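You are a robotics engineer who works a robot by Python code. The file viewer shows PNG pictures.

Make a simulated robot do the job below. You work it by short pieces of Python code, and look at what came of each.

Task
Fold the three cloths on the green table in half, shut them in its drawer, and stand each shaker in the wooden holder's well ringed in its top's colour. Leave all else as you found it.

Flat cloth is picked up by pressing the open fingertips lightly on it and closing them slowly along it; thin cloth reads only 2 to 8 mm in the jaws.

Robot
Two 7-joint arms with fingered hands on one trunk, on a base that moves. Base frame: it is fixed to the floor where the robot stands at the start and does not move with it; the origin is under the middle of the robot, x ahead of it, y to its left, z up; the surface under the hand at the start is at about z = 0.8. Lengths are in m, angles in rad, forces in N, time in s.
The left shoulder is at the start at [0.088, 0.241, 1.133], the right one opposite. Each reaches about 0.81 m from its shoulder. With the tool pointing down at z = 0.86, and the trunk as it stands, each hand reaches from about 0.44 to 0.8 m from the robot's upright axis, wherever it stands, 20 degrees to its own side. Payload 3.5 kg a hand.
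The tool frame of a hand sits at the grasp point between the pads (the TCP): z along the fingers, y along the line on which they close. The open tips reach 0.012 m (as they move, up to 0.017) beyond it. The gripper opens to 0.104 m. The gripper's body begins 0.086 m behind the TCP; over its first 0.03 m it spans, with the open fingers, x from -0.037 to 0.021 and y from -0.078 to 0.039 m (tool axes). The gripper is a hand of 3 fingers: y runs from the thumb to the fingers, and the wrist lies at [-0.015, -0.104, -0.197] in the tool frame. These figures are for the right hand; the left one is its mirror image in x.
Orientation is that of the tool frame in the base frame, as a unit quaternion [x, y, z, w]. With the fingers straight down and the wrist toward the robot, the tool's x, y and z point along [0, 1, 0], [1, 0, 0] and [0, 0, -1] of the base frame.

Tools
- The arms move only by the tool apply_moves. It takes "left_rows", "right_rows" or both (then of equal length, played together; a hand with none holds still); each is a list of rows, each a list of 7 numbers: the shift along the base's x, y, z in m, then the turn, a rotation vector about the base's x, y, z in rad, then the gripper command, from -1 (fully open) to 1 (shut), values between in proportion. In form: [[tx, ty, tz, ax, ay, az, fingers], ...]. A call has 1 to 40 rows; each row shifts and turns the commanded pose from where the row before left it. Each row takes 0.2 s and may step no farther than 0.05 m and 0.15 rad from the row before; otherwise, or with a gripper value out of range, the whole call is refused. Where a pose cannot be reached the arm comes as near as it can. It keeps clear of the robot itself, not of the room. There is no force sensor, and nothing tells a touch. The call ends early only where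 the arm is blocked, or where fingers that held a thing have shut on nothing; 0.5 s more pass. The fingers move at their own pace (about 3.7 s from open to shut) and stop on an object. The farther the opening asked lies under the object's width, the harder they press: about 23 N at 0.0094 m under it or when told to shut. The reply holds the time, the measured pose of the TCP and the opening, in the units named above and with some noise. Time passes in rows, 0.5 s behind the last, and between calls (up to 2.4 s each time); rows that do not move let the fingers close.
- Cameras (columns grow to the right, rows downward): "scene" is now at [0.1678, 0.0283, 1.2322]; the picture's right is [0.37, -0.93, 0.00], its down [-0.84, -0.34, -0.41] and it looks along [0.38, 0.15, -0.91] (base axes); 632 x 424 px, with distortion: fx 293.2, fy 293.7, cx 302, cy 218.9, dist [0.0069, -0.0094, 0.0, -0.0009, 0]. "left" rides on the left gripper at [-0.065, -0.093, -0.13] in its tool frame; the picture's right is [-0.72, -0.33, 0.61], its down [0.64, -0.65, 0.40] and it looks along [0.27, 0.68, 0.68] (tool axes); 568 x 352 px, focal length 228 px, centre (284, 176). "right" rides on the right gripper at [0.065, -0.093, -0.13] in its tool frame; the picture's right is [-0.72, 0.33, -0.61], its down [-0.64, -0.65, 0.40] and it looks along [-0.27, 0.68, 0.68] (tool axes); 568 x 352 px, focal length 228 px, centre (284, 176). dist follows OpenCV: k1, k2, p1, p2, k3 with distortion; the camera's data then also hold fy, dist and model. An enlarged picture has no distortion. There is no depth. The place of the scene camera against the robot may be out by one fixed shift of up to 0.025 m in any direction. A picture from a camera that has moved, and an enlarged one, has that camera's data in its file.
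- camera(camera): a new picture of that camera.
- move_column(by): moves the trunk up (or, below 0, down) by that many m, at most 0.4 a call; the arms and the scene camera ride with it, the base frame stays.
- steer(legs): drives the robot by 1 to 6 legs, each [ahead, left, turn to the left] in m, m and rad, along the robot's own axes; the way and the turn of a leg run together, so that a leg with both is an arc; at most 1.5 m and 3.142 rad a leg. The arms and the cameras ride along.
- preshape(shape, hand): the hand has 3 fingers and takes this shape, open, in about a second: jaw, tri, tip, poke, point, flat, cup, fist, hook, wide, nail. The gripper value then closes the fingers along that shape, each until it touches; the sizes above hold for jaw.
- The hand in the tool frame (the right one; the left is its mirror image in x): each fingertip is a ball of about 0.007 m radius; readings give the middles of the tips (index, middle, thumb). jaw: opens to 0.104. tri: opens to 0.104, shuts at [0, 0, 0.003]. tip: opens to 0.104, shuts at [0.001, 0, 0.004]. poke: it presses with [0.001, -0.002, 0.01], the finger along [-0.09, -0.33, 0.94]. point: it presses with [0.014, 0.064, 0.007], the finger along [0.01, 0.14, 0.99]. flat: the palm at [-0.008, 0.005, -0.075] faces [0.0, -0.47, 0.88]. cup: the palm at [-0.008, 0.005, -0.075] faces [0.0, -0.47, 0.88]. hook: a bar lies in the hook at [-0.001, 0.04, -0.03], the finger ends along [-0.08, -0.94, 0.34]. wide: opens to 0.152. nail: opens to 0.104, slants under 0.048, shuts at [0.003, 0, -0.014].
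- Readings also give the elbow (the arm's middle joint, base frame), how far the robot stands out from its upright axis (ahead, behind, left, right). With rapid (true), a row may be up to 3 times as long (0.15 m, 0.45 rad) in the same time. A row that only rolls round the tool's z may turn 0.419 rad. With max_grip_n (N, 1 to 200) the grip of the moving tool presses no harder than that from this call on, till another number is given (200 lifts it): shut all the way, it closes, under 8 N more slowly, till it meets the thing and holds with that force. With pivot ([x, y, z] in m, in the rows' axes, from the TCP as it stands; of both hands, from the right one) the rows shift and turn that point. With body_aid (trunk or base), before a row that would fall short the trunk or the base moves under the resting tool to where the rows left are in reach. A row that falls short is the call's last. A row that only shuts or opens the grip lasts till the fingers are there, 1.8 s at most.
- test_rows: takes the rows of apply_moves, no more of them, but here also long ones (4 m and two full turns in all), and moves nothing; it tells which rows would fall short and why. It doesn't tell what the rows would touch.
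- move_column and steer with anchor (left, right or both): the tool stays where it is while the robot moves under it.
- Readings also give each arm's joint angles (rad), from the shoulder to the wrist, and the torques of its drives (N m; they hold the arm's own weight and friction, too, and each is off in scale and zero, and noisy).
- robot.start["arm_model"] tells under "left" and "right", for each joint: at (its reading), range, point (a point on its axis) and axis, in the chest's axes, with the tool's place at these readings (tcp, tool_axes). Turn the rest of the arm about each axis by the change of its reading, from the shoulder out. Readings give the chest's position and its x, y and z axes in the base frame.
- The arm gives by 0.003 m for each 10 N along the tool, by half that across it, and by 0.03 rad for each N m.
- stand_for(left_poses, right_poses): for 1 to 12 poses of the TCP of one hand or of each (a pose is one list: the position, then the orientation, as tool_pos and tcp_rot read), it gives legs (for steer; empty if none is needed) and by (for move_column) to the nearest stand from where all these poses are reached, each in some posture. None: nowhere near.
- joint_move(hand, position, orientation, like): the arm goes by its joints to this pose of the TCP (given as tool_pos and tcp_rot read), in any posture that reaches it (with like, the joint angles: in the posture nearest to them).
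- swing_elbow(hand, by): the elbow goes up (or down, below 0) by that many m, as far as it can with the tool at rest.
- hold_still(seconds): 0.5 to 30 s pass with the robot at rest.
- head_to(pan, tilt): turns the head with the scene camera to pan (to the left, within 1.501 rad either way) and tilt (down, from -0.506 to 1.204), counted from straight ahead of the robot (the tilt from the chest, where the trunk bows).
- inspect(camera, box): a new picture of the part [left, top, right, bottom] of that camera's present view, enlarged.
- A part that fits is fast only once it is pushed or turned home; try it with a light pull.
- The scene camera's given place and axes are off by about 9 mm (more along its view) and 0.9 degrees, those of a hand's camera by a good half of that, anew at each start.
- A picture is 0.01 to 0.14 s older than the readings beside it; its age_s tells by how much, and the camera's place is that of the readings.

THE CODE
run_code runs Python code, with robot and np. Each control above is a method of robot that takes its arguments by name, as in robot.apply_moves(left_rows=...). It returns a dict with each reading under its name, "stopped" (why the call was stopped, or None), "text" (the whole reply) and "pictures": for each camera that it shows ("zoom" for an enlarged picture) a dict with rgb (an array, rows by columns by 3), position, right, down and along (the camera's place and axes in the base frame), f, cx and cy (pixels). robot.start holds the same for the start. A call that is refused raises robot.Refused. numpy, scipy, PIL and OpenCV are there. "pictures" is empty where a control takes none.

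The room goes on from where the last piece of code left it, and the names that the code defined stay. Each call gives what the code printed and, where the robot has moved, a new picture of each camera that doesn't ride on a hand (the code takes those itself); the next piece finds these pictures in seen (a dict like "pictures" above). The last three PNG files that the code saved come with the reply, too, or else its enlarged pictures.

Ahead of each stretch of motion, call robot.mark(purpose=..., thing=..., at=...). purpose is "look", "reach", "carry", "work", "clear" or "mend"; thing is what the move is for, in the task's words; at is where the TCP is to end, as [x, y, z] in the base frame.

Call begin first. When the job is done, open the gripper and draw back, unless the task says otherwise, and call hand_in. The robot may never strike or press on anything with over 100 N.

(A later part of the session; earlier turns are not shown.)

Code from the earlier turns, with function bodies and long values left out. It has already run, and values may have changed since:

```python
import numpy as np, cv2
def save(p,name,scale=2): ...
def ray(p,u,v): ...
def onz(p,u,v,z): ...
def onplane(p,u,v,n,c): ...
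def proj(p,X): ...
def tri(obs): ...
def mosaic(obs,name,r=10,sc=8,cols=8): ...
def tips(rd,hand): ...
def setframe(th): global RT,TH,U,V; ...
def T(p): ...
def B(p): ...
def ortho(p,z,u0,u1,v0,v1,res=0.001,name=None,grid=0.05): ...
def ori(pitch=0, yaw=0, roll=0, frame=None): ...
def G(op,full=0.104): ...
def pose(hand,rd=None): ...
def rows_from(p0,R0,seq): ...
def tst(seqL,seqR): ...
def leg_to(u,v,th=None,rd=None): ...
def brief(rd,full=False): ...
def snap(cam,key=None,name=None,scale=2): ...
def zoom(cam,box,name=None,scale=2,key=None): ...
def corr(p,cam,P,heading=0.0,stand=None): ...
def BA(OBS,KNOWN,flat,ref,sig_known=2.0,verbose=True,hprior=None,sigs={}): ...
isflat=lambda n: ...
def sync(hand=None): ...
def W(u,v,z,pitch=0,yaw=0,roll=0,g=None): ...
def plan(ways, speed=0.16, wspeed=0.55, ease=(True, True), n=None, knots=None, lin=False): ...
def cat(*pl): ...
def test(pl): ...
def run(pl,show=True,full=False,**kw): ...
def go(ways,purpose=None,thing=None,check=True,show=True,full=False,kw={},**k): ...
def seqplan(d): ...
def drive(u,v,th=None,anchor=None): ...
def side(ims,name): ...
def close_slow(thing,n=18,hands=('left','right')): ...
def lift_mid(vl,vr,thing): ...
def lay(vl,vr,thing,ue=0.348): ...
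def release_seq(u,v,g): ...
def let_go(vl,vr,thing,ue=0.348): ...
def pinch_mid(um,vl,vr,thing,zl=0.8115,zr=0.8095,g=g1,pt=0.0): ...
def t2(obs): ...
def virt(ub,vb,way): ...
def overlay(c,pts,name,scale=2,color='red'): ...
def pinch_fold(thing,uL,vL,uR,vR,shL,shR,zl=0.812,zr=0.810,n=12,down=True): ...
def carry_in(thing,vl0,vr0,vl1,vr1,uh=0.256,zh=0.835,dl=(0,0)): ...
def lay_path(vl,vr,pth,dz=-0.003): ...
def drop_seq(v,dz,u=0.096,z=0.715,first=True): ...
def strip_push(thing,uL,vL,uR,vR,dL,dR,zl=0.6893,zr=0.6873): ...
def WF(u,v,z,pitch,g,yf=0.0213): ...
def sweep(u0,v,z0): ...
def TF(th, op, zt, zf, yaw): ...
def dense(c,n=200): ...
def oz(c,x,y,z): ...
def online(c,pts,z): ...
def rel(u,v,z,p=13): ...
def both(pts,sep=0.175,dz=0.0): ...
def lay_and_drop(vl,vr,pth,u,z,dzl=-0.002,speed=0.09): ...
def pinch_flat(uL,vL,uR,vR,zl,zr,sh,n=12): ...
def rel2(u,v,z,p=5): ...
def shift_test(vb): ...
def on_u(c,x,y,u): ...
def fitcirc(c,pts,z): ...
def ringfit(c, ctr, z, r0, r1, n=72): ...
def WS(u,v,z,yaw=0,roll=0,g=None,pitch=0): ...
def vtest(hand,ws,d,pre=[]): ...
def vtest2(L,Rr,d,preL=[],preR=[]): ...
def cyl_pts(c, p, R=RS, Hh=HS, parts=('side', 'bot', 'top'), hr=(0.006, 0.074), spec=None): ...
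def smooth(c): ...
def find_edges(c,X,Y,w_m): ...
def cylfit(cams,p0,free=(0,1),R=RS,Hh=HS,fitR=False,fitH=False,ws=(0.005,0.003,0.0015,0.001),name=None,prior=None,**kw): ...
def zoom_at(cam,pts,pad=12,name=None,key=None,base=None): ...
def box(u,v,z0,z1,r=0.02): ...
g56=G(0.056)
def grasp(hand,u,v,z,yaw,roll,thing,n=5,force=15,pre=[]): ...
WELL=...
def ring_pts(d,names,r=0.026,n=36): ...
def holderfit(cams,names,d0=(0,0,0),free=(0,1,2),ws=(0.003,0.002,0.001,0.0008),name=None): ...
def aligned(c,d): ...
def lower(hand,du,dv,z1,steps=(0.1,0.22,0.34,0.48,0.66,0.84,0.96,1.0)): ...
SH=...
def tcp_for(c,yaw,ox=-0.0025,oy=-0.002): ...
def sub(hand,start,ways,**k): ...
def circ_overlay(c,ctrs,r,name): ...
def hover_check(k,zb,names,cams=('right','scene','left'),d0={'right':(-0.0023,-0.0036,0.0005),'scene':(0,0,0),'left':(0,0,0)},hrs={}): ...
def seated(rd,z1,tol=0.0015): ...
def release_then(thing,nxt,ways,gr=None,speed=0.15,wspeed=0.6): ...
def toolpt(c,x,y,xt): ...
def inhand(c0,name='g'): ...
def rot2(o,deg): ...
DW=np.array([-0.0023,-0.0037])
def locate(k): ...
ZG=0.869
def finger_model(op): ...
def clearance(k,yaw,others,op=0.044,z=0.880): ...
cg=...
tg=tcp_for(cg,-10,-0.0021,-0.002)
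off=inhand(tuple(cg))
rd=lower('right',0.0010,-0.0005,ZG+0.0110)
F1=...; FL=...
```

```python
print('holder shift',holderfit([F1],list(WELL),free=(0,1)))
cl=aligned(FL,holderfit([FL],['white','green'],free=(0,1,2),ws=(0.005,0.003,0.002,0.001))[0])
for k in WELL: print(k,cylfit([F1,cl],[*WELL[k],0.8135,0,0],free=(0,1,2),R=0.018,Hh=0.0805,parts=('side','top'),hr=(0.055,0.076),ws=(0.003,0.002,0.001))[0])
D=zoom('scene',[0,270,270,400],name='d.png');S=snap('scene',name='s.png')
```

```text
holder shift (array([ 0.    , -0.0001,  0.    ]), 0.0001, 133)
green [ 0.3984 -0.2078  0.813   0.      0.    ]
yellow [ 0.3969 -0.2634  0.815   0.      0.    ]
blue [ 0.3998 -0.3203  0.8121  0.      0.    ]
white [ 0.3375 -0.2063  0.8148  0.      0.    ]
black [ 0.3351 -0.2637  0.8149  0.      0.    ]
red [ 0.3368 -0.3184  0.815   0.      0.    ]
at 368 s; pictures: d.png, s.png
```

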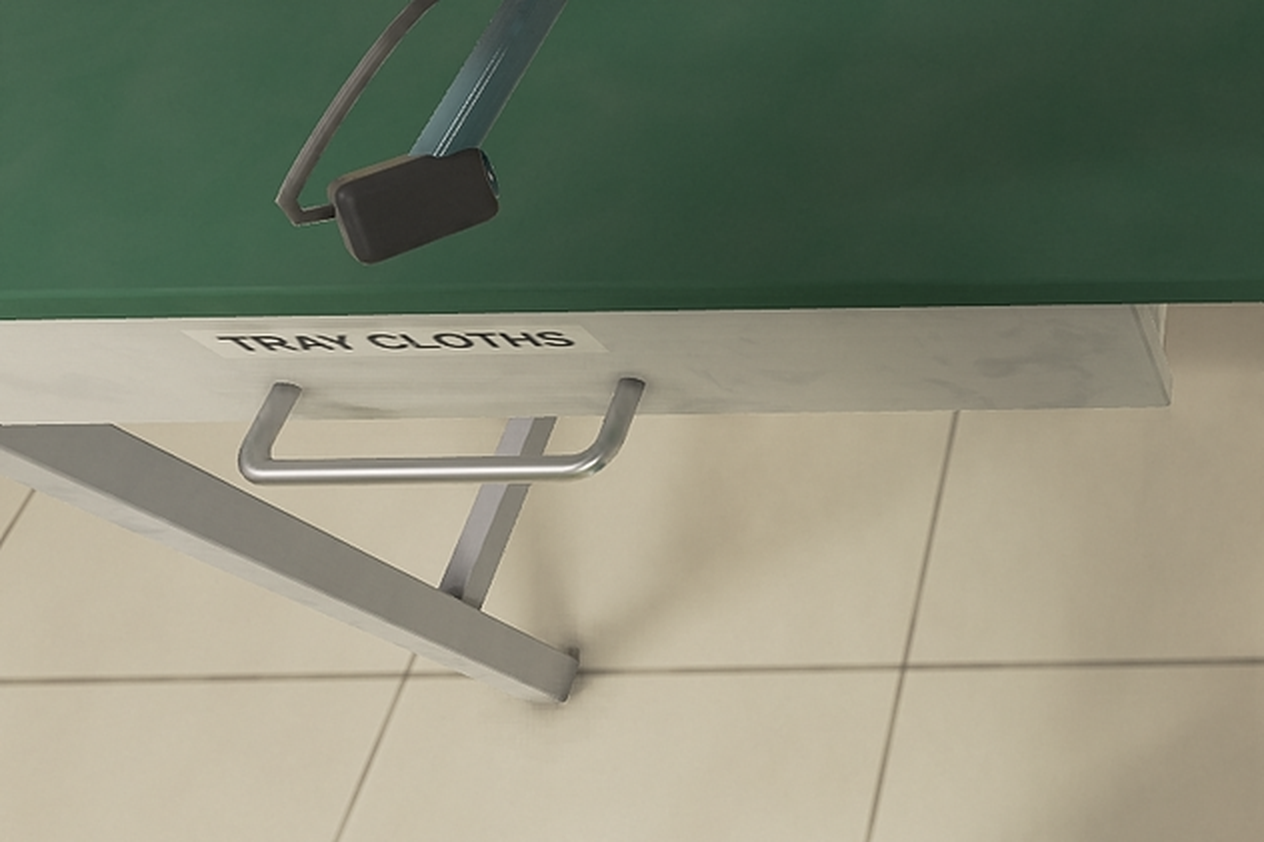

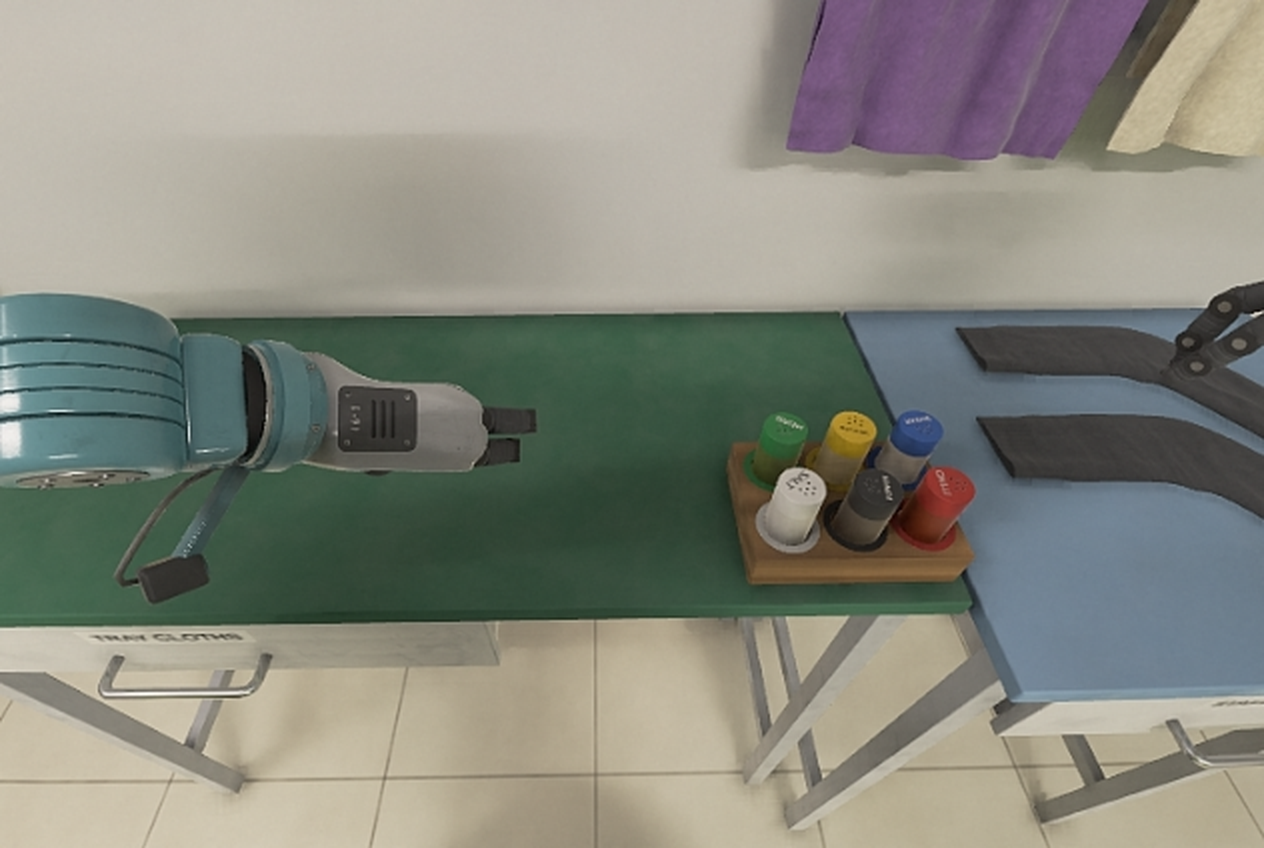

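Request:
hand_in()

```text
Handed in.
```

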